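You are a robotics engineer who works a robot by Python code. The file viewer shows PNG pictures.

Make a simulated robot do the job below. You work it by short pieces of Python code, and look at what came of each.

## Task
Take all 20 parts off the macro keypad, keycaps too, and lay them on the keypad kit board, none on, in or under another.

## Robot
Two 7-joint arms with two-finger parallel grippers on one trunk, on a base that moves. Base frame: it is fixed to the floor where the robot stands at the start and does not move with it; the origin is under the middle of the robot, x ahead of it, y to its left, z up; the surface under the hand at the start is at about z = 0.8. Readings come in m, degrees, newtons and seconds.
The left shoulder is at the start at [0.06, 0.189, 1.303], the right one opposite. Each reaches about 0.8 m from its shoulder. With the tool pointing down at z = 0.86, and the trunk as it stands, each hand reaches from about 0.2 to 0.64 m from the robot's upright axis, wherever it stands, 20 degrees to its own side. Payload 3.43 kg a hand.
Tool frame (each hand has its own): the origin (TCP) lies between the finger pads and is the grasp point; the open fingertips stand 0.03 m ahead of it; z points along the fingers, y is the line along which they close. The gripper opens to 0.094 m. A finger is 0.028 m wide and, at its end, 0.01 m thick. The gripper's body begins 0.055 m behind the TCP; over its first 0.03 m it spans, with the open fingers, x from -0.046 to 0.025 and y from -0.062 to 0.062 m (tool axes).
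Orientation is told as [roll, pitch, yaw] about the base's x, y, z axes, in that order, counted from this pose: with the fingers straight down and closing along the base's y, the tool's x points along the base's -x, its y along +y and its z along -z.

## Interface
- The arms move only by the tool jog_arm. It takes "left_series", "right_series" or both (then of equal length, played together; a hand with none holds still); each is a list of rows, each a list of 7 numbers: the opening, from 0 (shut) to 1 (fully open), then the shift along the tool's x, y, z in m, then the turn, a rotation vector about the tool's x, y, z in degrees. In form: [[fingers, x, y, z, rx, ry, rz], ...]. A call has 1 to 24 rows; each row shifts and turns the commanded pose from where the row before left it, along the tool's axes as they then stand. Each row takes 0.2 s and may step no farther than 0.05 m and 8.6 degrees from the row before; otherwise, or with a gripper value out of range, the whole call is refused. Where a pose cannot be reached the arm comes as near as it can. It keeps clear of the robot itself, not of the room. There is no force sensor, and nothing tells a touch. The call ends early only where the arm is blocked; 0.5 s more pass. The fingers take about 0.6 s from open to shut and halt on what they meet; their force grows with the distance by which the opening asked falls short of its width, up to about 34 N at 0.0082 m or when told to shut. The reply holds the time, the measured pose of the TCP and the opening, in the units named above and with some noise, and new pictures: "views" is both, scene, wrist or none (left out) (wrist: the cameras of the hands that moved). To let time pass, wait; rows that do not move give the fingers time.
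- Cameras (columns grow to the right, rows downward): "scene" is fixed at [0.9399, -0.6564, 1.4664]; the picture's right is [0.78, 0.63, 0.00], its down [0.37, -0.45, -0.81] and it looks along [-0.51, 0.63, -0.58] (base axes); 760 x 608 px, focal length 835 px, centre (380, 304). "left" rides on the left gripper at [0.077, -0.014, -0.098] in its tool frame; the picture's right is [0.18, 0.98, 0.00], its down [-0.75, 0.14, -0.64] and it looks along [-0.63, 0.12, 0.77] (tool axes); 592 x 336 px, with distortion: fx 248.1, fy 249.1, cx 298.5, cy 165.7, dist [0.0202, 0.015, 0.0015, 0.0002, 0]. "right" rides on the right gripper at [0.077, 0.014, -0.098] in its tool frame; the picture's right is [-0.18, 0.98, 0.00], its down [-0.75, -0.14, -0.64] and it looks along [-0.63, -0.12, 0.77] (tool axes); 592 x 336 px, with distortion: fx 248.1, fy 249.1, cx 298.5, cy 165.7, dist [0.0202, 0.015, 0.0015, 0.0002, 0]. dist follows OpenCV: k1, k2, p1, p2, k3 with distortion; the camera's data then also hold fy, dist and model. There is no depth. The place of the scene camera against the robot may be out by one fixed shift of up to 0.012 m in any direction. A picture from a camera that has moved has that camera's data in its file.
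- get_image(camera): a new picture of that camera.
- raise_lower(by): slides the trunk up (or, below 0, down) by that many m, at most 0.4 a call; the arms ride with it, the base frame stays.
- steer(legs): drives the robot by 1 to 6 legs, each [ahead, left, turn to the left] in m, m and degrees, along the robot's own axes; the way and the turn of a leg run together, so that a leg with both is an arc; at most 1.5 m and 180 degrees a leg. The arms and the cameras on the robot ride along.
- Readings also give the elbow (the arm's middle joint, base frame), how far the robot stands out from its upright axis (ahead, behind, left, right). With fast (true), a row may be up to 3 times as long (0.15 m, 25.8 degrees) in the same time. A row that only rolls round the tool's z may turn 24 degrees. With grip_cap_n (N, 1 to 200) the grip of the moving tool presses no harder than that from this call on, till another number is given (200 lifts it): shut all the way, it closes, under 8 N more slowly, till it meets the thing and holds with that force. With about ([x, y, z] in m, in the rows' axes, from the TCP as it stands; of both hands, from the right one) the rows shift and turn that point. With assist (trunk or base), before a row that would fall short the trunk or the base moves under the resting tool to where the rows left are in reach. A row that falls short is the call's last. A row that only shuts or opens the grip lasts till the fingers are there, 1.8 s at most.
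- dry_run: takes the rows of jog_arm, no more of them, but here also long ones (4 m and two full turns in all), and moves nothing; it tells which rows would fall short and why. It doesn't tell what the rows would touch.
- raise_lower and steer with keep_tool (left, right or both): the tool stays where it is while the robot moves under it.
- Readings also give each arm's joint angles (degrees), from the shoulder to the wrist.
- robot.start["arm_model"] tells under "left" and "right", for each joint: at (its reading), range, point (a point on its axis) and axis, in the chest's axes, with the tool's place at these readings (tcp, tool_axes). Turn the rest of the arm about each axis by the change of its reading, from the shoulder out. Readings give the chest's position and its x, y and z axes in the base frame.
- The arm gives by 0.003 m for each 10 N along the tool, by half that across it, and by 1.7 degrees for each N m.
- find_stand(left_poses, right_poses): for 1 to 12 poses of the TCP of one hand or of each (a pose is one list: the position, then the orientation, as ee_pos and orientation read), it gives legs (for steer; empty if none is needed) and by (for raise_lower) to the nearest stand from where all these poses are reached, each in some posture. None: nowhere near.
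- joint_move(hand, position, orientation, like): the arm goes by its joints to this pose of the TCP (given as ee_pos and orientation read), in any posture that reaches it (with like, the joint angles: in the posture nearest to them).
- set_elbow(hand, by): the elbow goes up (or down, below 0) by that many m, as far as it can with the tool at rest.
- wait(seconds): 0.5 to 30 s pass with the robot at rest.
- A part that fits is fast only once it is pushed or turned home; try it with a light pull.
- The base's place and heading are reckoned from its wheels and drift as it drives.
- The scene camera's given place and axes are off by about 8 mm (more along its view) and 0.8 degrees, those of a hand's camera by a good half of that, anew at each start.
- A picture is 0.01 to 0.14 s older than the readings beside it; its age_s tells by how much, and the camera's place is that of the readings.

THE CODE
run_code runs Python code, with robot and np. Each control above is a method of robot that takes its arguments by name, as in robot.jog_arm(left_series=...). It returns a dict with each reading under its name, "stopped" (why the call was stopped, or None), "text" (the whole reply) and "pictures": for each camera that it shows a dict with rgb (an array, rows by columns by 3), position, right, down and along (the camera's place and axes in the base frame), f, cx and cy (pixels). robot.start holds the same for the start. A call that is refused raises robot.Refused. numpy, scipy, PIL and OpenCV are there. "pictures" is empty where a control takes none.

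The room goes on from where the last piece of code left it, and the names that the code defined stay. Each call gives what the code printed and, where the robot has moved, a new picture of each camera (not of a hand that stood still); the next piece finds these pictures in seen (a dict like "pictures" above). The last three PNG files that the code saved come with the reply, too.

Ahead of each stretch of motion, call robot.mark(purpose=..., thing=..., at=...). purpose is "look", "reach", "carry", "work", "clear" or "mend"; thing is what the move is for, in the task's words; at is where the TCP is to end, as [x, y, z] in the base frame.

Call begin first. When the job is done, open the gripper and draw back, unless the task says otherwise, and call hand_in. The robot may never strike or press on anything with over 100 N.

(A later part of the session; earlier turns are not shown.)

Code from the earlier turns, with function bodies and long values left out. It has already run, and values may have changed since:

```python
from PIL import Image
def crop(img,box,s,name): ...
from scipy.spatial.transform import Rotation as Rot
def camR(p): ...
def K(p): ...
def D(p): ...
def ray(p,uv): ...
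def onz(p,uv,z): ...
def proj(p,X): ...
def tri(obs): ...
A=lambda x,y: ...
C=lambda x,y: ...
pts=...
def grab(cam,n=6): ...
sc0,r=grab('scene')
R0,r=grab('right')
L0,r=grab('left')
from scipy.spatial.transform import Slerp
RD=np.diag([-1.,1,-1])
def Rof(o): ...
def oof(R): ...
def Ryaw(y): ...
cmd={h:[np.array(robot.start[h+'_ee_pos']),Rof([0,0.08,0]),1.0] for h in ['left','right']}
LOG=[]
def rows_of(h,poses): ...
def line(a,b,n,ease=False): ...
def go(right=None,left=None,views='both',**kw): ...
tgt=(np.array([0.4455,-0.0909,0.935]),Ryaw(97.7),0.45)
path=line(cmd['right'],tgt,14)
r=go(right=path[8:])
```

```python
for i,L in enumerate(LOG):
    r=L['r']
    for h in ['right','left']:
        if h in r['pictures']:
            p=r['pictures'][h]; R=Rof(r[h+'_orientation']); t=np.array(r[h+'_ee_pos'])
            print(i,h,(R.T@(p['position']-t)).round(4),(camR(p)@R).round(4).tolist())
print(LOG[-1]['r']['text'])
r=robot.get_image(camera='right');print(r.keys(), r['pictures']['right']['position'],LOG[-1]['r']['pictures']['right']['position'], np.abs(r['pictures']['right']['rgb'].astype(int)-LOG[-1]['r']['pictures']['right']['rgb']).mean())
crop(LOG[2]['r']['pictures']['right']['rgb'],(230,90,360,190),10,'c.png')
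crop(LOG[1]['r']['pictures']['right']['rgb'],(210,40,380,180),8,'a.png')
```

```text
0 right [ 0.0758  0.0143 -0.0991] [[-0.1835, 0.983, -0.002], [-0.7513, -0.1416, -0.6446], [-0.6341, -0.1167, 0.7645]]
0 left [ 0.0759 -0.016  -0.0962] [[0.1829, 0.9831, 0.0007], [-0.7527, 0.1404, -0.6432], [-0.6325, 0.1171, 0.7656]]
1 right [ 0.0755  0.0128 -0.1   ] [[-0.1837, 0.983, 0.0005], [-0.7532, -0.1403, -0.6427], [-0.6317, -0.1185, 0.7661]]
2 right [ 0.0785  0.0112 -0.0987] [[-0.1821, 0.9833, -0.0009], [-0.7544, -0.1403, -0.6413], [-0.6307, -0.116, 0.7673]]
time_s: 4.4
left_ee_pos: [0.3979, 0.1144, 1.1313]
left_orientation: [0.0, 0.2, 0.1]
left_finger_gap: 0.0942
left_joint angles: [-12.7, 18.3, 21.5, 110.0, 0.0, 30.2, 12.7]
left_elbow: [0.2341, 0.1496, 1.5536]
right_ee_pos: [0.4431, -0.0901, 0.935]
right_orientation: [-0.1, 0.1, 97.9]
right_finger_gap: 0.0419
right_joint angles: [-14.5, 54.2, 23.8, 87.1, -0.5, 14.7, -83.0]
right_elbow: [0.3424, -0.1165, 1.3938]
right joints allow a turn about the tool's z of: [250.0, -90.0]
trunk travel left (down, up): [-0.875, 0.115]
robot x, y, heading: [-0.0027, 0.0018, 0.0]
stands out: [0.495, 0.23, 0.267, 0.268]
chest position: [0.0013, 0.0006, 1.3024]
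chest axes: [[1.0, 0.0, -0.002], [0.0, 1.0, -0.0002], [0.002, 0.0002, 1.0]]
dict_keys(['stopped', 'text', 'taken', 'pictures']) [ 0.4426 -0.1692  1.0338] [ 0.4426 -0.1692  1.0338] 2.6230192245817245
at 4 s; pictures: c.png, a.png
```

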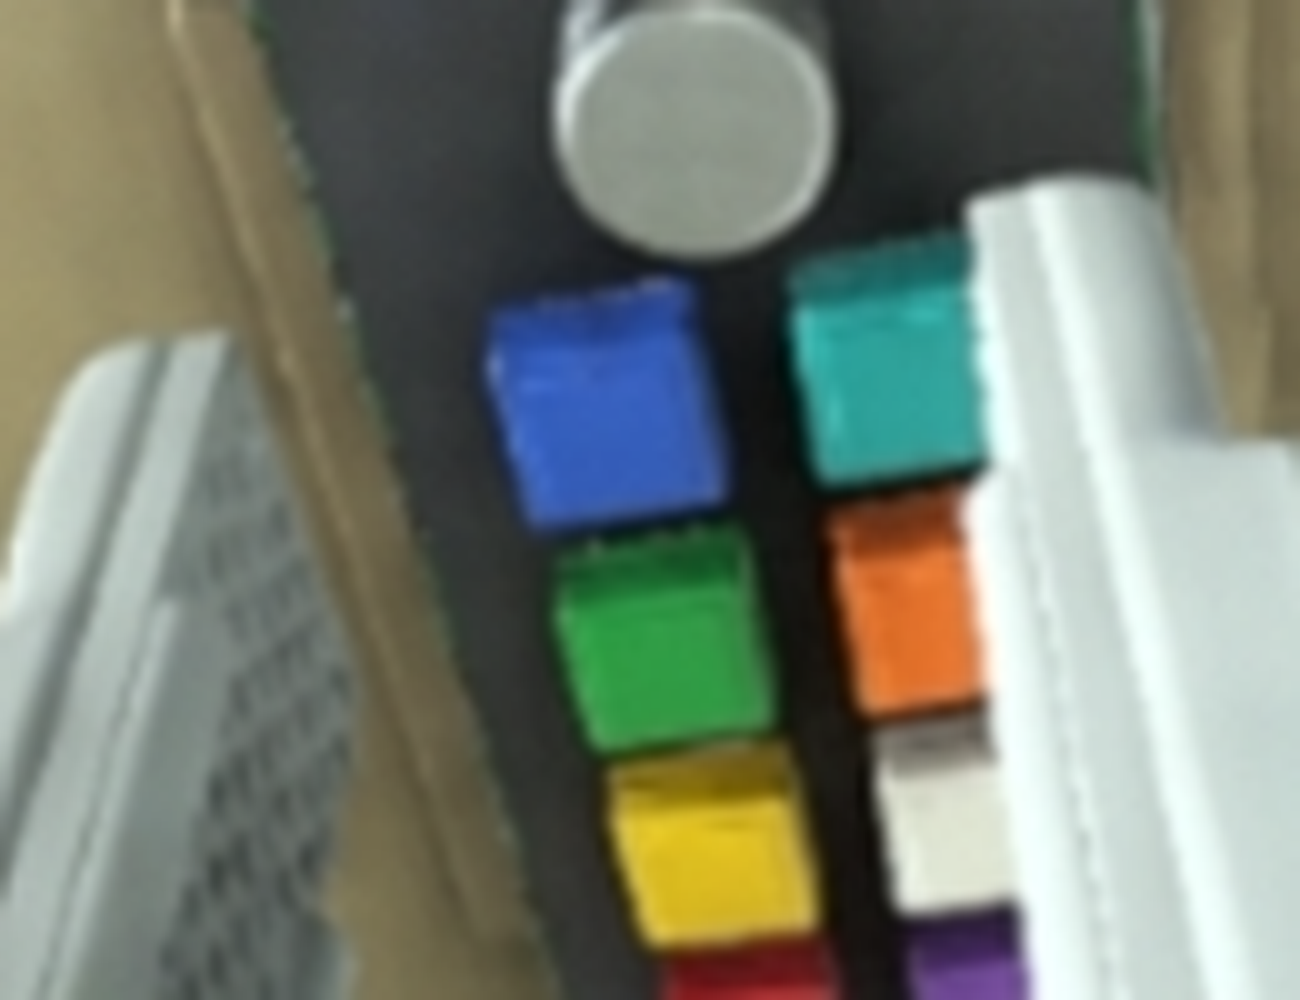

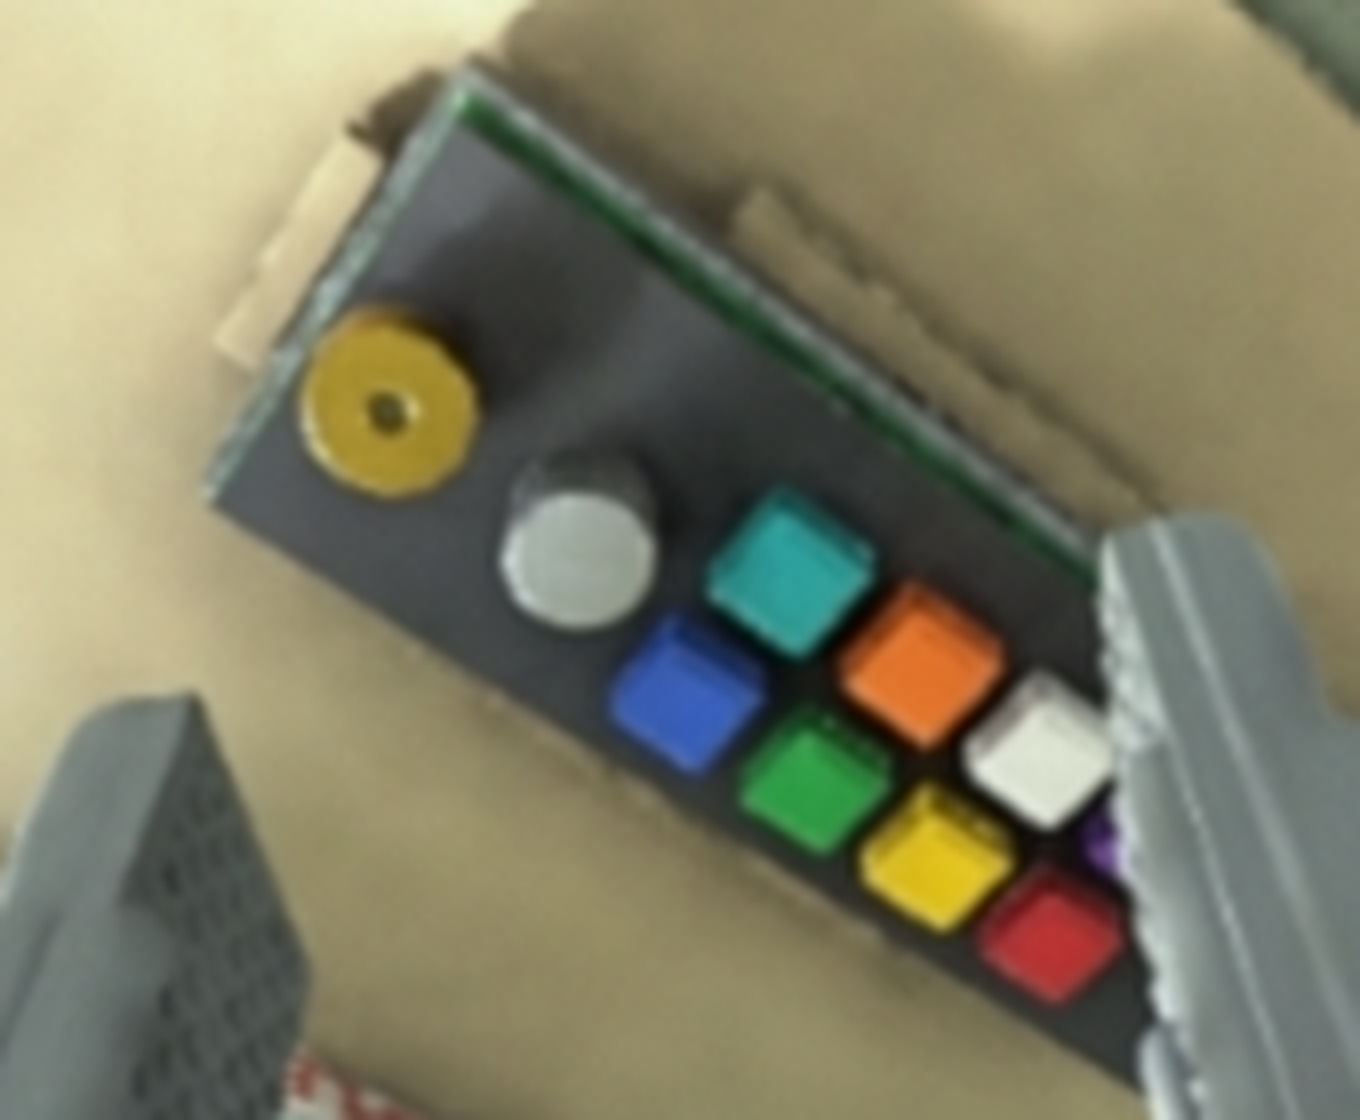

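```python
from scipy.optimize import least_squares
from scipy.ndimage import map_coordinates, gaussian_filter
from scipy.spatial import ConvexHull
from PIL import ImageDraw
# nominal mounts
def _m(h):
    s=1 if h=='right' else -1
    M=np.array([[-0.183*s,0.9831,0],[-0.7535,-0.1403*s,-0.6423],[-0.6315,-0.1175*s,0.7665]])
    U,_,Vt=np.linalg.svd(M); return np.array([0.077,0.014*s,-0.098]),U@Vt
MNT={h:_m(h) for h in ['left','right']}
def tcp_from_cam(p,h):
    Rc=camR(p); U,_,Vt=np.linalg.svd(Rc); Rc=U@Vt
    R=Rc.T@MNT[h][1]; return np.array(p['position'])-R@MNT[h][0],R
def rv(x): return Rot.from_rotvec(x).as_matrix()
def fproj(c,X):
    Xc=(np.atleast_2d(X)-c['position'])@c['R'].T
    x=Xc[:,0]/Xc[:,2];y=Xc[:,1]/Xc[:,2];k1,k2,p1,p2,k3=c['D'];r2=x*x+y*y;f=1+k1*r2+k2*r2*r2
    xd=x*f+2*p1*x*y+p2*(r2+2*x*x);yd=y*f+p1*(r2+2*y*y)+2*p2*x*y
    return np.c_[c['K'][0,0]*xd+c['K'][0,2]-PO,c['K'][1,1]*yd+c['K'][1,2]-PO]
PO=0.0
C1=lambda x,y:(210+x/8-.5,40+y/8-.5)
C2=lambda x,y:(170+x/5-.5,20+y/5-.5)
C2b=lambda x,y:(230+x/10-.5,90+y/10-.5)
CL=lambda x,y:(80+x/6-.5,y/6-.5)
A2=lambda x,y:(280+x/6-.5,240+y/6-.5)
V=[dict(p=sc0,h='scene'),dict(p=R0,h='right',i=0),dict(p=LOG[1]['r']['pictures']['right'],h='right',i=1),dict(p=grab('right')[0],h='right',i=2),dict(p=L0,h='left',i=0)]
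for v in V:
    if v['h']!='scene': v['t'],v['R']=tcp_from_cam(v['p'],v['h']); print(v['t'].round(4),oof(v['R']).round(2),LOG[v['i']]['r'][v['h']+'_ee_pos'],LOG[v['i']]['cmd'][v['h']][0].round(4))
OBS=[(0,k,a) for k,(a,c) in pts.items()]+[(1,k,c) for k,(a,c) in pts.items()]
OBS+=[(2,'nutR',C1(390,412)),(2,'knob',C1(579,560)),(2,'pl1',C1(463,124)),(2,'pl2',C1(213,503)),(2,'teal',C1(788,585)),(2,'orange',C1(919,678)),(2,'blue',C1(685,708)),(2,'yellow',C1(935,870)),(2,'red',C1(1050,948))]
OBS+=[(3,'nutR',C2(607,181)),(3,'knob',C2(648,414)),(3,'nutL',C2(760,968)),(3,'pl2',C2(354,108)),(3,'pl3',C2(622,980)),(3,'pl1',C2(836,12)),(3,'blue',C2b(615,436)),(3,'yellow',C2b(722,876)),(3,'red',C2(682,877))]
OBS+=[(4,'nutR',CL(219,141)),(4,'nutL',CL(1037,205)),(4,'knob',CL(370,162)),(4,'pl2',CL(258,294)),(4,'pl3',CL(1113,350)),(4,'purple',CL(883,124)),(4,'red',CL(898,256)),(4,'teal',CL(500,93)),(4,'blue',CL(538,232))]
# fingertip corners (view, hand, log index, tool sx, sy, pixel)
FT=[(3,'right',2,1,-1,C2b(230,332)),(3,'right',2,1,1,C2b(968,203)),(3,'right',2,-1,-1,C2b(360,690)),(2,'right',1,1,-1,C1(195,692)),(2,'right',1,1,1,C1(1103,540)),(2,'right',1,-1,-1,C1(312,970)),
    (1,'right',0,1,1,C(772,412)),(1,'right',0,1,-1,(526/2.5-.5,326/2.5-.5)),(1,'right',0,-1,-1,(570/2.5-.5,410/2.5-.5)),(4,'left',0,1,-1,CL(768,490))]
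P0=dict(kx=0.438,ky=-0.035,kz=0.833,yaw=np.radians(7.7),a=0.036,b=0.102,pit=0.027,v0=-0.027,ct=0.016,cs=0.0145,cb=0.006,cw=0.009,cw2=0.0075,kv=-0.056,kr=0.0105,kt=0.021,nv=0.089,nr=0.013,nt=0.015,nb=0.004,fw=0.014,fz=0.03)
for c in ['scene','right','left']:
    for j in range(6): P0[f'{c}{j}']=0.
for n in range(1,5):
    for j in range(6): P0[f'v{n}_{j}']=0.
CAPS={'teal':(-1,0),'orange':(-1,1),'white':(-1,2),'purple':(-1,3),'blue':(1,0),'green':(1,1),'yellow':(1,2),'red':(1,3)}
def kp(P,L):
    L=np.array(L,float);c,s=np.cos(P['yaw']),np.sin(P['yaw'])
    return L@np.array([[c,s,0],[-s,c,0],[0,0,1]])+[P['kx'],P['ky'],P['kz']]
def loc(P,k):
    if k in CAPS: return [CAPS[k][0]*P['pit']/2,P['v0']+CAPS[k][1]*P['pit'],P['ct']]
    return {'nutR':[0,-P['nv'],P['nt']],'nutL':[0,P['nv'],P['nt']],'knob':[0,P['kv'],P['kt']],'pl1':[-P['a'],-P['b'],0],'pl2':[P['a'],-P['b'],0],'pl3':[P['a'],P['b'],0],'pl4':[-P['a'],P['b'],0]}[k]
def g6(P,n): return np.array([P.get(f'{n}{j}',0.) for j in range(6)])
def handpose(P,n):
    e=g6(P,f'v{n}_'); return V[n]['t']+e[:3],rv(e[3:])@V[n]['R']
def handcam(P,h,t,R,p):
    e=g6(P,h); return dict(position=t+R@(MNT[h][0]+e[:3]),R=MNT[h][1]@rv(e[3:]).T@R.T,K=K(p),D=D(p))
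def cam(P,n):
    v=V[n];p=v['p']
    if v['h']=='scene':
        e=g6(P,'scene');U,_,Vt=np.linalg.svd(camR(p)); return dict(position=p['position']+e[:3],R=U@Vt@rv(e[3:]).T,K=K(p),D=D(p))
    return handcam(P,v['h'],*handpose(P,n),p)
def prior(P):
    r=[g6(P,'scene')/([.008]*3+[.012]*3),g6(P,'right')/([.003]*3+[.008]*3),g6(P,'left')/([.003]*3+[.008]*3)]
    r+=[g6(P,f'v{n}_')/([.0007]*3+[.002]*3) for n in range(len(V)) if V[n]['h']!='scene']
    r+=[[(P['fw']-.014)/.0005,(P['fz']-.03)/.0005]]
    return np.concatenate(r)
def res_pts(P,w=0.5):
    cs=[cam(P,n) for n in range(len(V))]
    r=[(fproj(cs[n],kp(P,loc(P,k)))[0]-uv)/w for n,k,uv in OBS]
    for n,h,i,sx,sy,uv in FT:
        t,R=handpose(P,n) if V[n]['h']==h else tcp_from_cam(LOG[i]['r']['pictures'][h],h)
        r.append((fproj(cs[n],t+R@[sx*P['fw'],sy*LOG[i]['r'][h+'_finger_gap']/2,P['fz']])[0]-uv)/0.7)
    return np.concatenate(r)
def solve(P,names,fun,loss='soft_l1'):
    def f(x): Q=dict(P);Q.update(zip(names,x));return fun(Q)
    s=least_squares(f,[P.get(k,0.) for k in names],x_scale=1e-3,loss=loss,f_scale=2.,diff_step=None)
    Q=dict(P);Q.update(zip(names,s.x))
    sd=np.sqrt(np.diag(np.linalg.pinv(s.jac.T@s.jac)))
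    return Q,dict(zip(names,sd)),s
names=[k for k in P0 if k not in('cs','cb','cw','cw2','kr','nr','nb')]
P,sd,s=solve(P0,names,lambda Q:np.r_[res_pts(Q),prior(Q)])
print({k:(round(P[k]*1e3,1),round(sd[k]*1e3,1)) for k in names})
print(np.round(res_pts(P)*.5,1))
```

```text
[ 0.3218 -0.1416  1.1407] [ 0.08  0.   -0.03] [0.3203, -0.142, 1.1393] [ 0.3203 -0.142   1.1393]
[ 0.3935 -0.1113  1.0246] [ 0.16  0.27 55.66] [0.3915, -0.1119, 1.0226] [ 0.3918 -0.1128  1.0226]
[ 0.4459 -0.0913  0.9356] [-3.000e-02  1.700e-01  9.796e+01] [0.4431, -0.0901, 0.935] [ 0.4455 -0.0909  0.935 ]
[0.3994 0.112  1.1294] [-0.02  0.12  0.09] [0.3981, 0.114, 1.1311] [0.3981 0.114  1.1311]
{'kx': (np.float64(436.4), np.float64(0.8)), 'ky': (np.float64(-28.7), np.float64(0.9)), 'kz': (np.float64(826.0), np.float64(2.0)), 'yaw': (np.float64(137.0), np.float64(3.7)), 'a': (np.float64(36.2), np.float64(0.3)), 'b': (np.float64(103.2), np.float64(0.6)), 'pit': (np.float64(27.0), np.float64(0.2)), 'v0': (np.float64(-26.3), np.float64(0.3)), 'ct': (np.float64(14.6), np.float64(0.5)), 'kv': (np.float64(-56.2), np.float64(0.5)), 'kt': (np.float64(20.6), np.float64(0.7)), 'nv': (np.float64(89.8), np.float64(0.5)), 'nt': (np.float64(13.6), np.float64(0.5)), 'fw': (np.float64(13.3), np.float64(0.2)), 'fz': (np.float64(29.8), np.float64(0.5)), 'scene0': (np.float64(-6.7), np.float64(6.0)), 'scene1': (np.float64(16.4), np.float64(4.3)), 'scene2': (np.float64(-13.2), np.float64(7.1)), 'scene3': (np.float64(-1.7), np.float64(5.2)), 'scene4': (np.float64(0.1), np.float64(6.8)), 'scene5': (np.float64(-0.7), np.float64(4.7)), 'right0': (np.float64(1.7), np.float64(0.6)), 'right1': (np.float64(4.1), np.float64(0.5)), 'right2': (np.float64(2.1), np.float64(0.7)), 'right3': (np.float64(0.7), np.float64(3.2)), 'right4':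 (np.float64(8.9), np.float64(3.8)), 'right5': (np.float64(1.9), np.float64(3.4)), 'left0': (np.float64(-6.2), np.float64(1.2)), 'left1': (np.float64(0.6), np.float64(0.8)), 'left2': (np.float64(3.0), np.float64(2.0)), 'left3': (np.float64(-19.5), np.float64(5.3)), 'left4': (np.float64(-8.0), np.float64(4.6)), 'left5': (np.float64(-9.1), np.float64(4.6)), 'v1_0': (np.float64(-0.0), np.float64(0.7)), 'v1_1': (np.float64(0.1), np.float64(0.6)), 'v1_2': (np.float64(0.0), np.float64(0.7)), 'v1_3': (np.float64(-0.5), np.float64(1.9)), 'v1_4': (np.float64(-0.2), np.float64(1.9)), 'v1_5': (np.float64(0.4), np.float64(1.8)), 'v2_0': (np.float64(-1.2), np.float64(0.7)), 'v2_1': (np.float64(-0.7), np.float64(0.6)), 'v2_2': (np.float64(0.1), np.float64(0.6)), 'v2_3': (np.float64(-0.7), np.float64(1.9)), 'v2_4': (np.float64(1.3), np.float64(2.1)), 'v2_5': (np.float64(0.1), np.float64(1.8)), 'v3_0': (np.float64(1.1), np.float64(0.8)), 'v3_1': (np.float64(0.4), np.float64(0.6)), 'v3_2': (np.float64(0.1), np.float64(0.6)), 'v3_3': (np.float64(0.4), np.float64(1.9)), 'v3_4': (np.float64(-0.4), np.float64(2.0)), 'v3_5': (np.float64(-0.8), np.float64(1.8)), 'v4_0': (np.float64(0.2), np.float64(0.7)), 'v4_1': (np.float64(0.1), np.float64(0.7)), 'v4_2': (np.float64(-0.2), np.float64(0.7)), 'v4_3': (np.float64(0.8), np.float64(2.0)), 'v4_4': (np.float64(-0.3), np.float64(2.0)), 'v4_5': (np.float64(0.5), np.float64(2.0))}
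[ 0.3  0.3  0.3 -0.4 -0.1  0.4  0.2  0.4 -0.1  0.1 -0.2 -0.2 -0.3 -0.
  0.1  0.4 -0.1  0.  -0.3 -0.   0.9 -0.7 -0.6 -0.7  0.5  0.2 -0.4  0.
  0.4 -0.5  0.5 -0.2  0.4 -0.   0.1  0.   0.2 -0.3  0.1  0.   0.4 -0.1
  0.1 -0.2 -0.1  0.2  0.1  0.2 -1.2  0.6 -0.2  0.3 -0.5  0.5 -1.  -0.3
  0.4 -0.1 -0.   0.  -0.7 -1.1 -0.2  0.   0.1  0.1  0.2  0.1  0.  -0.1
  0.2  0.4  0.1  0.1 -0.   0.4  0.1  0.2  0.1  0.4  0.7  0.2  0.2 -0.3
 -0.  -0.8 -0.5 -0.2 -0.6 -0.1 -0.4  0.2  0.3 -0.2  0.9 -0.5 -0.3 -0.2
  0.2  0.1 -0.4  0.1 -0.6  0.1 -0.4  0.2  0.3  0.4  0.1  0.1  0.6 -0.2
 -0.3  0.3  0.1 -0.   0.1 -0.2 -0.2 -0.3 -0.1  0.2 -0.1  0.1  0.6 -0.2
 -0.2  0.5 -0.   0. ]
at 4 s; pictures: none, as the robot has not moved
```

```python
def boxpts(cx,cy,hx,hy,z0,z1): return [[cx+sx*hx,cy+sy*hy,z] for sx in(-1,1) for sy in(-1,1) for z in(z0,z1)]
def cylpts(cx,cy,r,z0,z1,n=24): return [[cx+r*np.cos(a),cy+r*np.sin(a),z] for a in np.arange(n)*2*np.pi/n for z in(z0,z1)]
def solid(P,k):
    if k in CAPS:
        u,v,_=loc(P,k); return np.array(boxpts(u,v,P['cw'],P['cw'],P['cb'],P['cs'])+boxpts(u,v,P['cw2'],P['cw2'],P['cs'],P['ct']))
    if k in('nutR','nutL'): return np.array(cylpts(0,loc(P,k)[1],P['nr'],P['nb'],P['nt']))
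    if k=='knob': return np.array(cylpts(0,P['kv'],P['kr'],P['kt']-0.0005,P['kt']))
    if k=='plate': return np.array(boxpts(0,0,P['a'],P['b'],-0.0005,0))
    if k.startswith('s_'):
        u,v,_=loc(P,k[2:]); return np.array(boxpts(u,v,P['sw'],P['sw'],P['sb'],P['st']))
def finger_solids(t,R,gap,m=0.0015):
    out=[]
    for s in(-1,1):
        out.append(t+np.array(boxpts(0,s*(gap/2+.005),.014+m,.005+m,0.0,.03+m))@R.T)
        out.append(t+np.array(boxpts(0,s*(gap/2+.008),.016+m,.009+m,-.06,.006+m))@R.T)
    out.append(t+np.array(boxpts(-0.01,0,.037,.064,-.075,-.052))@R.T)
    return out
def hull(uv): return uv[ConvexHull(uv).vertices]
def inside(H,q,m=0):
    e=np.roll(H,-1,0)-H; n=np.c_[e[:,1],-e[:,0]]/np.linalg.norm(e,axis=1)[:,None]
    return (((q[:,None,:]-H[None])*n[None]).sum(2)<m).all(1)
def measure(P,c,img,keys,occ=(),rng=2.0,thr=12,step=1.5,block=None):
    im=img.astype(float); out=[]
    block=keys if block is None else block
    W={k:kp(P,solid(P,k)) for k in set(keys)|set(block)}
    UV={k:fproj(c,W[k]) for k in W}; HH={k:hull(UV[k]) for k in W}
    OH=[hull(fproj(c,o)) for o in occ]
    ts=np.arange(-rng-1,rng+1.01,0.25)
    for k in keys:
        uv=UV[k];vs=ConvexHull(uv).vertices
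        for i,j in zip(vs,np.roll(vs,-1)):
            L=np.linalg.norm(uv[j]-uv[i]); rnd=k in('knob','nutR','nutL')
            if L<(0.5 if rnd else 4): continue
            n=max(1,int((L-(0 if rnd else 3))/(step*(3 if k=='plate' else 1)))); fs=[.5] if n==1 else np.linspace(1.5/L,1-1.5/L,n)
            e=(uv[j]-uv[i])/L; nn=np.array([e[1],-e[0]])
            for f in fs:
                q=fproj(c,W[k][i]*(1-f)+W[k][j]*f)
                if not(4<q[0,0]<im.shape[1]-5 and 4<q[0,1]<im.shape[0]-5): continue
                if any(inside(H,q,1.5)[0] for H in OH): continue
                if any(inside(HH[o],q,2.0)[0] for o in block if o!=k and o!='plate'): continue
                pp=q+ts[:,None]*nn
                prof=np.stack([np.mean([map_coordinates(im[...,ch],[pp[:,1]+d*e[1],pp[:,0]+d*e[0]],order=1) for d in(-.7,0,.7)],0) for ch in range(3)],1)
                g=np.linalg.norm(prof[4:]-prof[:-4],axis=1); tt=ts[2:-2]
                m=np.argmax(g)
                if g[m]<thr or m<2 or m>len(g)-3: continue
                w=np.clip(g-0.6*g[m],0,None)*(np.abs(tt-tt[m])<1.3)
                out.append((k,i,j,f,q[0]+nn*(w@tt/w.sum()),nn))
    return out
def res_edges(P,c,E,bias=0.):
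    if not E: return np.zeros(0)
    W={k:kp(P,solid(P,k)) for k in {e[0] for e in E}}
    X=np.array([W[k][i]*(1-f)+W[k][j]*f for k,i,j,f,q,n in E])
    return ((fproj(c,X)-np.array([e[4] for e in E]))*np.array([e[5] for e in E])).sum(1)+np.array([bias if e[0]!='plate' else -bias for e in E])
def overlay(img,c,solids,box,s,name,E=None,col=(255,0,255)):
    im=Image.fromarray(img).crop(box); im=im.resize((int(im.width*s),int(im.height*s)),Image.BICUBIC); d=ImageDraw.Draw(im)
    T=lambda uv:[((x+.5-box[0])*s,(y+.5-box[1])*s) for x,y in uv]
    for X in solids:
        vs=ConvexHull(fproj(c,X)).vertices; H=np.vstack([np.linspace(X[i],X[j],6) for i,j in zip(vs,np.roll(vs,-1))])
        d.line(T(fproj(c,H)),fill=col,width=1)
    for e in (E or []):
        (x,y),=T([e[4]]); d.ellipse([x-1.5,y-1.5,x+1.5,y+1.5],fill=(0,255,255))
    im.save(name)
ALL=list(CAPS)+['nutR','nutL','knob','plate']
P.update(cs=P['ct']-.0015,cb=P['ct']-.010,nb=0.002,bscene=0,bright=0,bleft=0)
for v in V: v['keys']=ALL
def occ_of(P,n):
    v=V[n]
    if v['h']=='scene': return []
    return finger_solids(*handpose(P,n),LOG[v['i']]['r'][v['h']+'_finger_gap'])
def res_all(Q):
    return np.concatenate([res_edges(Q,cam(Q,n),v['E'],Q['b'+v['h']])/0.6 for n,v in enumerate(V)]+[res_pts(Q,1.0),prior(Q),[Q['b'+h]/0.2 for h in('scene','right','left')],[(Q['cw2']-.0075)/.0005,(Q['ct']-Q['cs']-.0015)/.0005]])
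for it in range(3):
    for n,v in enumerate(V): v['E']=measure(P,cam(P,n),v['p']['rgb'],v['keys'],occ_of(P,n),rng=2.0 if it==0 else 1.5)
    P,sd,s=solve(P,list(P),res_all)
    print([(len(v['E']),res_edges(P,cam(P,n),v['E'],P['b'+v['h']]).std().round(2)) for n,v in enumerate(V)])
def show(P,sd): print(' '.join(f"{k}={P[k]*1e3:.1f}({sd[k]*1e3:.1f})" for k in sd))
show(P,sd)
overlay(V[3]['p']['rgb'],cam(P,3),[kp(P,solid(P,k)) for k in ALL]+finger_solids(*handpose(P,3),0.0419,0)[0:4:2],(210,10,370,230),6,'a.png',V[3]['E'])
overlay(V[0]['p']['rgb'],cam(P,0),[kp(P,solid(P,k)) for k in ALL],(295,285,460,430),8,'b.png',V[0]['E'])
```

```text
[(214, np.float64(0.49)), (200, np.float64(0.64)), (199, np.float64(0.45)), (335, np.float64(0.49)), (291, np.float64(0.49))]
[(211, np.float64(0.51)), (176, np.float64(0.51)), (218, np.float64(0.29)), (312, np.float64(0.36)), (297, np.float64(0.45))]
[(215, np.float64(0.48)), (172, np.float64(0.43)), (225, np.float64(0.3)), (321, np.float64(0.38)), (301, np.float64(0.45))]
kx=437.6(0.8) ky=-30.0(0.7) kz=830.6(1.6) yaw=136.1(3.4) a=36.2(0.2) b=102.6(0.5) pit=27.0(0.1) v0=-25.5(0.2) ct=14.0(0.4) cs=13.3(0.3) cb=3.1(0.3) cw=9.0(0.1) cw2=7.5(0.5) kv=-55.4(0.3) kr=11.1(0.1) kt=19.4(0.3) nv=89.4(0.4) nr=12.5(0.1) nt=13.8(0.3) nb=5.2(0.3) fw=13.4(0.2) fz=29.9(0.5) scene0=-7.1(4.3) scene1=17.2(3.1) scene2=-8.4(5.1) scene3=-2.1(3.1) scene4=-1.8(4.6) scene5=-0.0(4.0) right0=3.1(0.5) right1=4.7(0.5) right2=2.9(0.7) right3=4.0(2.5) right4=-1.3(2.5) right5=3.3(3.3) left0=-3.2(1.0) left1=2.2(0.7) left2=-0.3(1.5) left3=-13.6(4.2) left4=-13.9(4.4) left5=-13.2(4.0) v1_0=-0.2(0.6) v1_1=0.5(0.6) v1_2=-0.6(0.7) v1_3=1.0(1.9) v1_4=0.4(1.8) v1_5=0.8(1.6) v2_0=-0.7(0.6) v2_1=-1.3(0.6) v2_2=0.1(0.6) v2_3=-1.6(2.0) v2_4=0.7(1.9) v2_5=-0.9(1.6) v3_0=1.9(0.8) v3_1=0.1(0.6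) v3_2=0.8(0.7) v3_3=2.1(2.1) v3_4=-1.1(2.0) v3_5=-0.4(1.5) v4_0=-0.2(0.7) v4_1=0.3(0.7) v4_2=-0.2(0.7) v4_3=0.7(2.0) v4_4=-0.5(2.0) v4_5=0.4(2.0) bscene=-255.0(79.5) bright=-50.2(73.0) bleft=-49.7(73.2)
at 4 s; pictures: a.png, b.png
```

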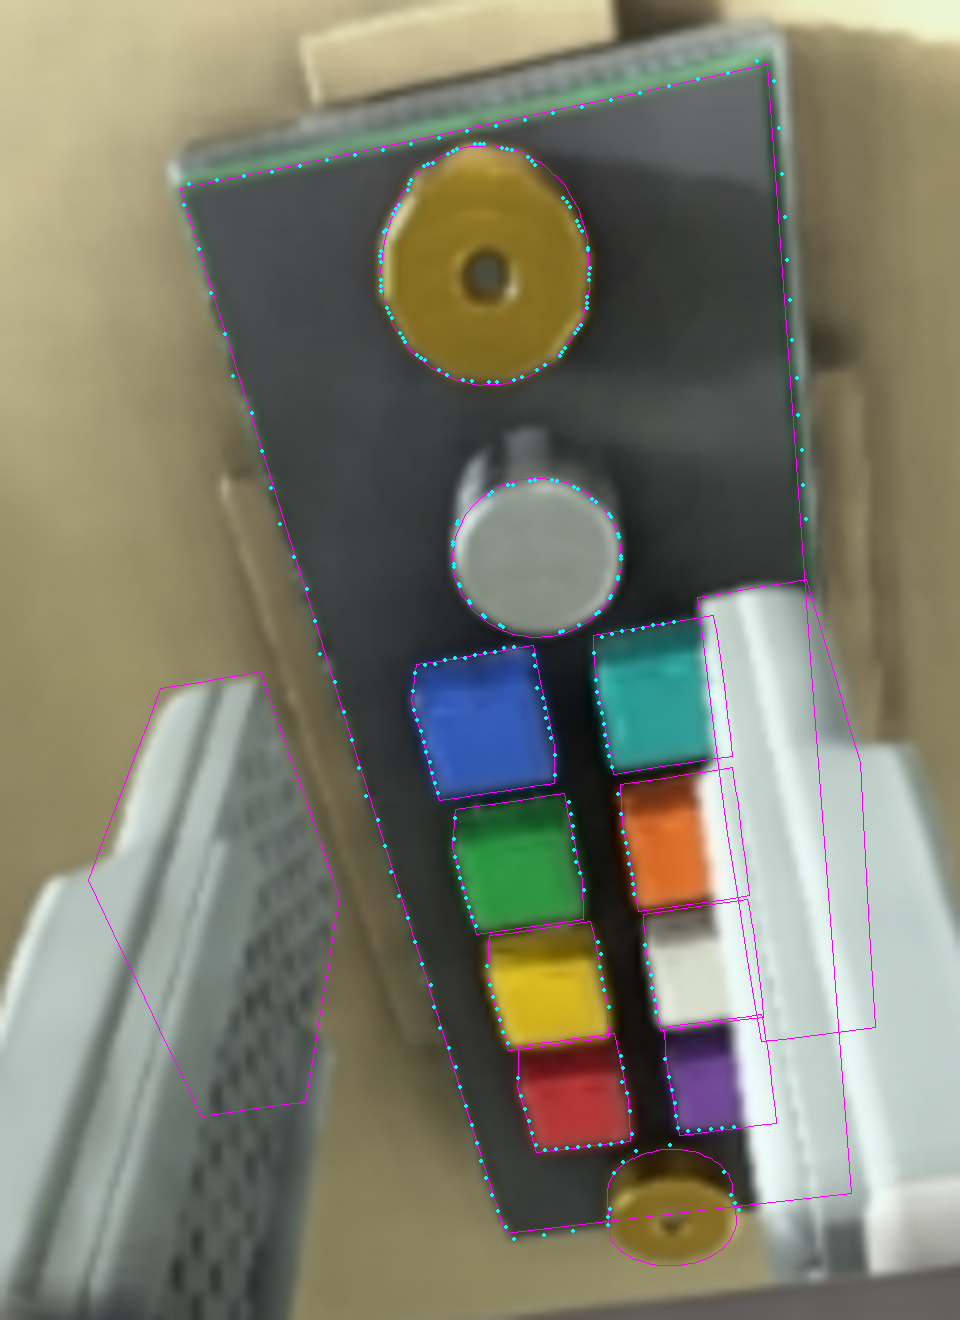

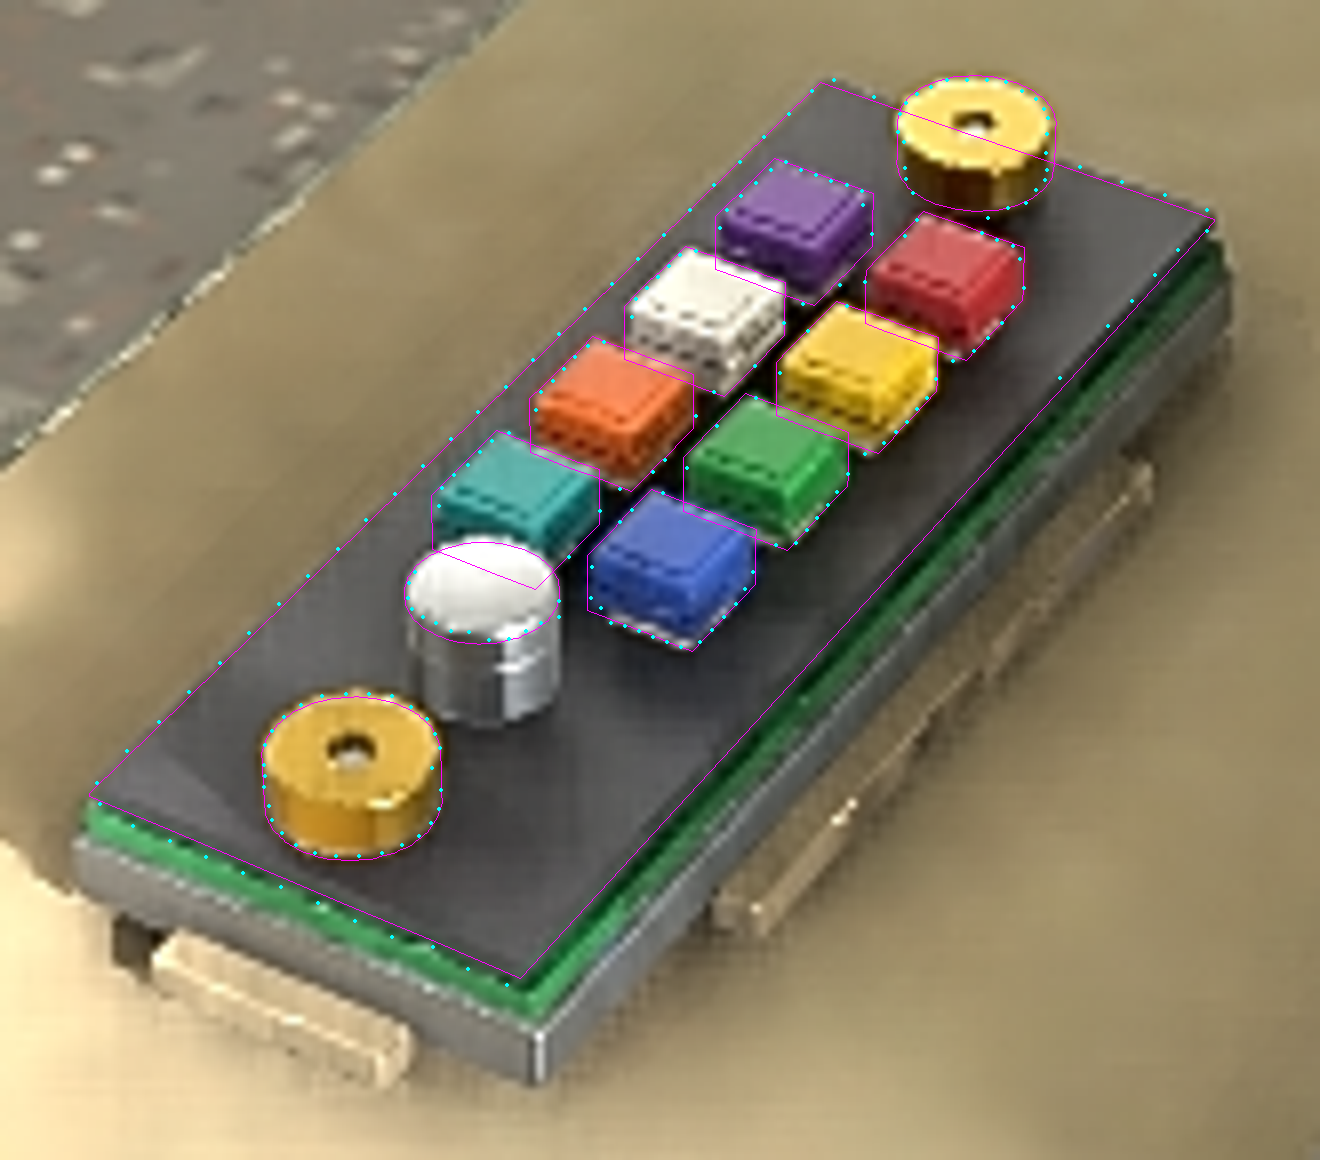

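```python
kn=kp(P,loc(P,'knob')); print(kn, handpose(P,3)[0]-cmd['right'][0])
YK=np.degrees(P['yaw'])
tgt=(np.array([kn[0]-0.0015,kn[1],0.870]),Ryaw(YK+90),0.40)
a=cmd['right']; mid=(np.array([tgt[0][0],tgt[0][1],0.895]),tgt[1],0.40)
r=go(right=line(a,mid,2)+line(mid,tgt,3))
print(tcp_from_cam(r['pictures']['right'],'right')[0].round(4),tgt[0].round(4))
crop(r['pictures']['right']['rgb'],(190,20,410,240),5,'c.png')
crop(r['pictures']['scene']['rgb'],(290,290,420,420),9,'a.png')
```

```text
[ 0.44514915 -0.08488399  0.85004173] [ 0.00228411 -0.0003078   0.00143032]
3 right t 5.7 pos [0.4424, -0.0855, 0.8715] err mm [-1.2 -0.6  1.5] ori [0.0, 0.1, 97.8] gap 0.038
[ 0.4431 -0.0859  0.8732] [ 0.4436 -0.0849  0.87  ]
at 6 s; pictures: scene, right, c.png, a.png
```

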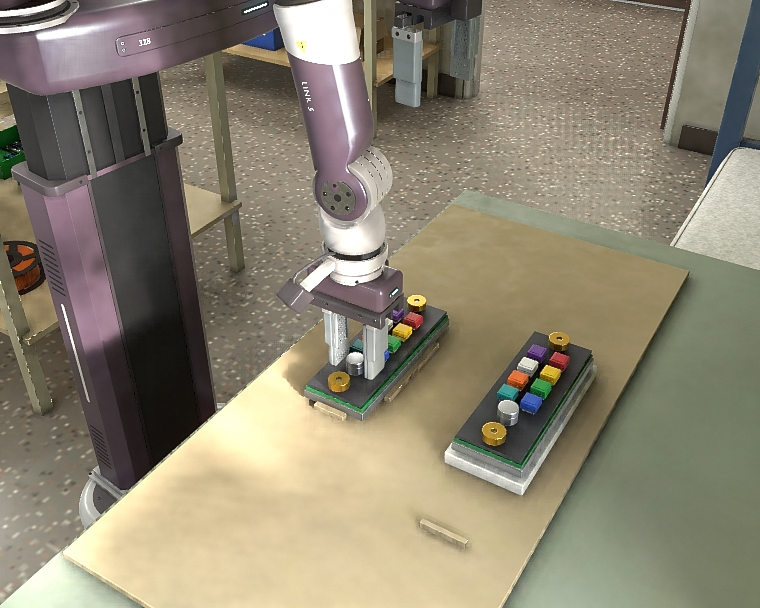

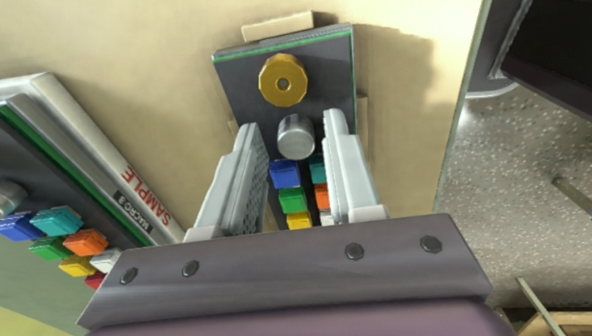

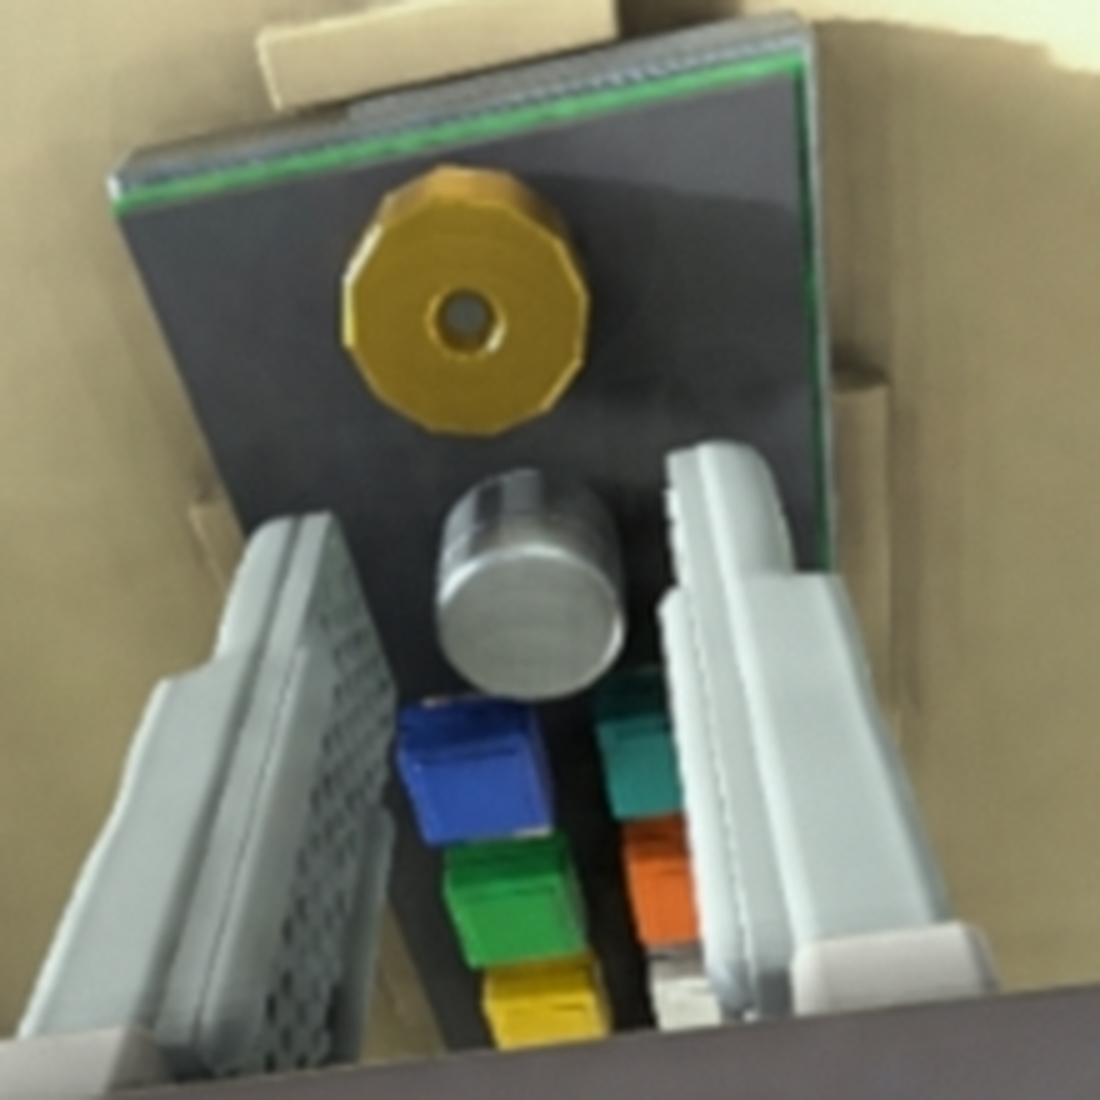

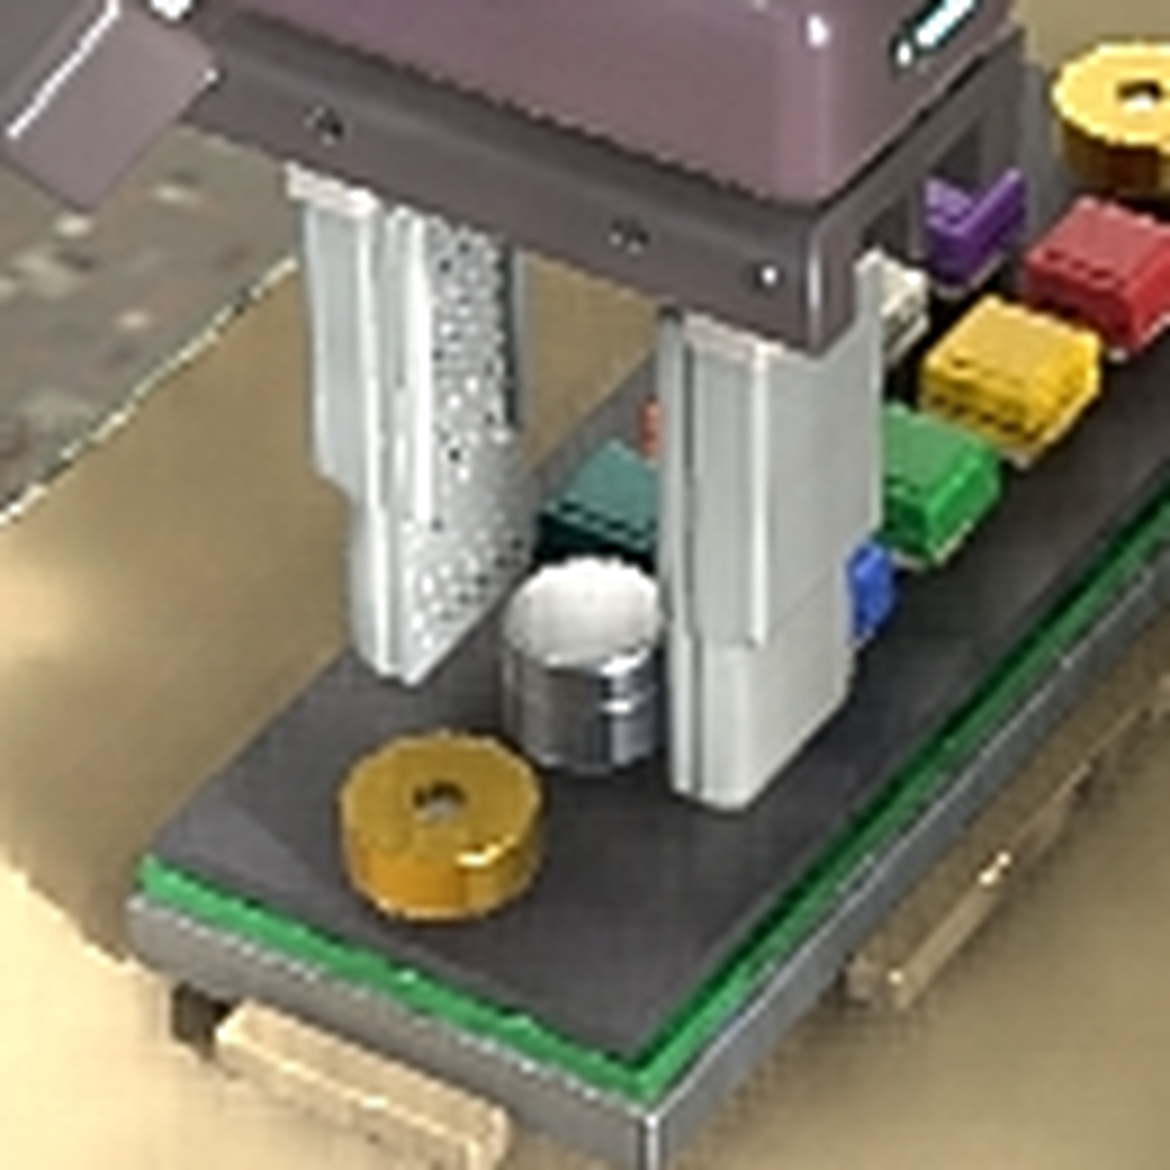

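```python
def addview(h,i,keys,n=4):
    p=grab(h,n)[0] if i==len(LOG)-1 else LOG[i]['r']['pictures'][h]
    v=dict(p=p,h=h,i=i,keys=keys,E=[]); v['t'],v['R']=tcp_from_cam(p,h); v['tc']=v['t'].copy()
    v['t']=(v['t']+LOG[i]['r'][h+'_ee_pos'])/2
    V.append(v); n=len(V)-1
    for j in range(6): P[f'v{n}_{j}']=0.
    return n
for v in V[1:]:
    v['tc']=v['t'].copy(); v['t']=(v['t']+LOG[v['i']]['r'][v['h']+'_ee_pos'])/2
n=addview('right',3,ALL)
C3=lambda x,y:(190+x/5-.5,20+y/5-.5); A3=lambda x,y:(290+x/9-.5,290+y/9-.5)
OBS+=[(5,'nutR',C3(466,322)),(5,'knob',C3(532,622)),(5,'pl2',C3(119,218)),(5,'pl1',C3(797,69))]
FT+=[(5,'right',3,1,1,C3(666,453)),(5,'right',3,1,-1,C3(333,511)),(5,'right',3,-1,-1,C3(398,693))]
SF=[(5,1,1,A3(410,686)),(5,1,-1,A3(674,794)),(3,1,1,A2(305,501)),(3,-1,1,A2(386,428))]
def res_sf(Q):
    c=cam(Q,0);r=[]
    for n,sx,sy,uv in SF:
        t,R=handpose(Q,n); r.append((fproj(c,t+R@[sx*Q['fw'],sy*LOG[V[n]['i']]['r'][V[n]['h']+'_finger_gap']/2,Q['fz']])[0]-uv)/0.6)
    return np.concatenate(r)
def prior(P):
    r=[g6(P,'scene')/([.01]*3+[.012]*3),g6(P,'right')/([.003]*3+[.008]*3),g6(P,'left')/([.003]*3+[.008]*3)]
    r+=[g6(P,f'v{n}_')/([.001]*3+[.002]*3) for n in range(len(V)) if V[n]['h']!='scene']
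    r+=[[(P['fw']-.0137)/.0005,(P['fz']-.03)/.0003]]
    return np.concatenate(r)
P,sd,s=solve(P,[f'v5_{j}' for j in range(6)],lambda Q:np.r_[res_pts(Q),prior(Q)])
def refit(its=2):
    global P,sd
    for it in range(its):
        for n,v in enumerate(V): v['E']=measure(P,cam(P,n),v['p']['rgb'],v['keys'],occ_of(P,n),rng=2.0 if it==0 else 1.5)
        P,sd,s=solve(P,list(P),lambda Q:np.r_[res_all(Q),res_sf(Q)])
        print([(len(v['E']),float(res_edges(P,cam(P,n),v['E'],P['b'+v['h']]).std().round(2))) for n,v in enumerate(V)])
refit(3); show(P,sd); print(res_sf(P).round(1)*.6)
def posecmp():
  for n,v in enumerate(V):
    if v['h']=='scene': continue
    t,R=handpose(P,n); L=LOG[v['i']]
    print(n,v['h'],t.round(4),'cam',((v['tc']-t)*1e3).round(1),'read',((L['r'][v['h']+'_ee_pos']-t)*1e3).round(1),'cmd',((L['cmd'][v['h']][0]-t)*1e3).round(1))
posecmp()
t,R=handpose(P,5); print('knob top in tool',(R.T@(kp(P,loc(P,'knob'))-t)*1e3).round(1))
overlay(V[5]['p']['rgb'],cam(P,5),[kp(P,solid(P,k)) for k in ALL]+finger_solids(*handpose(P,5),0.038,0)[0:4:2],(200,10,380,230),6,'a.png',V[5]['E'])
crop(V[5]['p']['rgb'],(0,170,150,300),9,'b.png')
```

```text
[(210, 0.58), (203, 0.63), (247, 0.74), (311, 0.5), (326, 0.59), (262, 0.46)]
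[(230, 0.5), (205, 0.48), (237, 0.32), (334, 0.36), (317, 0.51), (264, 0.4)]
[(224, 0.51), (196, 0.45), (229, 0.28), (340, 0.37), (310, 0.5), (259, 0.33)]
kx=435.9(0.8) ky=-30.9(0.7) kz=832.2(1.0) yaw=136.1(3.3) a=36.1(0.2) b=101.9(0.4) pit=26.9(0.1) v0=-25.5(0.2) ct=13.9(0.4) cs=13.1(0.2) cb=3.4(0.2) cw=8.9(0.1) cw2=7.5(0.5) kv=-55.0(0.2) kr=10.9(0.1) kt=19.4(0.3) nv=88.8(0.3) nr=12.3(0.1) nt=13.9(0.3) nb=5.7(0.3) fw=13.5(0.2) fz=29.9(0.3) scene0=-14.9(3.9) scene1=20.1(2.8) scene2=-11.0(4.9) scene3=-1.1(2.9) scene4=-4.3(4.2) scene5=-1.0(3.9) right0=3.5(0.4) right1=5.2(0.4) right2=3.0(0.6) right3=7.5(2.2) right4=-3.5(2.2) right5=3.6(3.3) left0=-4.5(1.1) left1=2.1(0.7) left2=2.0(1.6) left3=-9.1(4.0) left4=-12.0(4.7) left5=-12.1(3.9) v1_0=-0.6(0.8) v1_1=1.1(0.9) v1_2=-1.1(0.9) v1_3=1.9(2.0) v1_4=0.5(1.8) v1_5=-0.4(1.6) v2_0=-1.3(0.7) v2_1=-1.0(0.6) v2_2=0.4(0.7) v2_3=-1.0(1.9) v2_4=0.8(1.9) v2_5=-0.7(1.5) v3_0=1.5(0.7) v3_1=-0.2(0.6) v3_2=1.2(0.6) v3_3=0.2(1.7) v3_4=0.1(1.8) v3_5=-0.3(1.3) v4_0=-0.8(1.0) v4_1=-0.4(0.9) v4_2=-0.6(1.0) v4_3=0.4(2.0) v4_4=-0.4(2.0) v4_5=0.4(2.0) bscene=-170.9(61.2) bright=-7.4(56.4) bleft=-56.2(58.1) v5_0=1.8(0.7) v5_1=0.4(0.6) v5_2=0.2(0.7) v5_3=2.1(2.1) v5_4=-3.3(2.4) v5_5=0.9(1.3)
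[ 0.36  0.24 -0.66 -0.48 -0.66  0.3  -0.54 -0.06]
1 right [ 0.3204 -0.1407  1.1389] cam [ 1.4 -0.9  1.8] read [-0.1 -1.3  0.4] cmd [-0.1 -1.3  0.4]
2 right [ 0.3912 -0.1126  1.024 ] cam [2.3 1.3 0.6] read [ 0.3  0.7 -1.4] cmd [ 0.6 -0.2 -1.5]
3 right [ 0.446  -0.0909  0.9365] cam [-0.1 -0.4 -0.9] read [-2.9  0.8 -1.5] cmd [-0.5 -0.  -1.5]
4 left [0.3979 0.1126 1.1297] cam [ 1.5 -0.6 -0.2] read [0.2 1.4 1.4] cmd [0.2 1.4 1.4]
5 right [ 0.4446 -0.0853  0.8725] cam [-1.4 -0.6  0.7] read [-2.2 -0.2 -1. ] cmd [-0.9  0.4 -2.5]
knob top in tool [-0.1  1.3 21. ]
at 6 s; pictures: a.png, b.png
```

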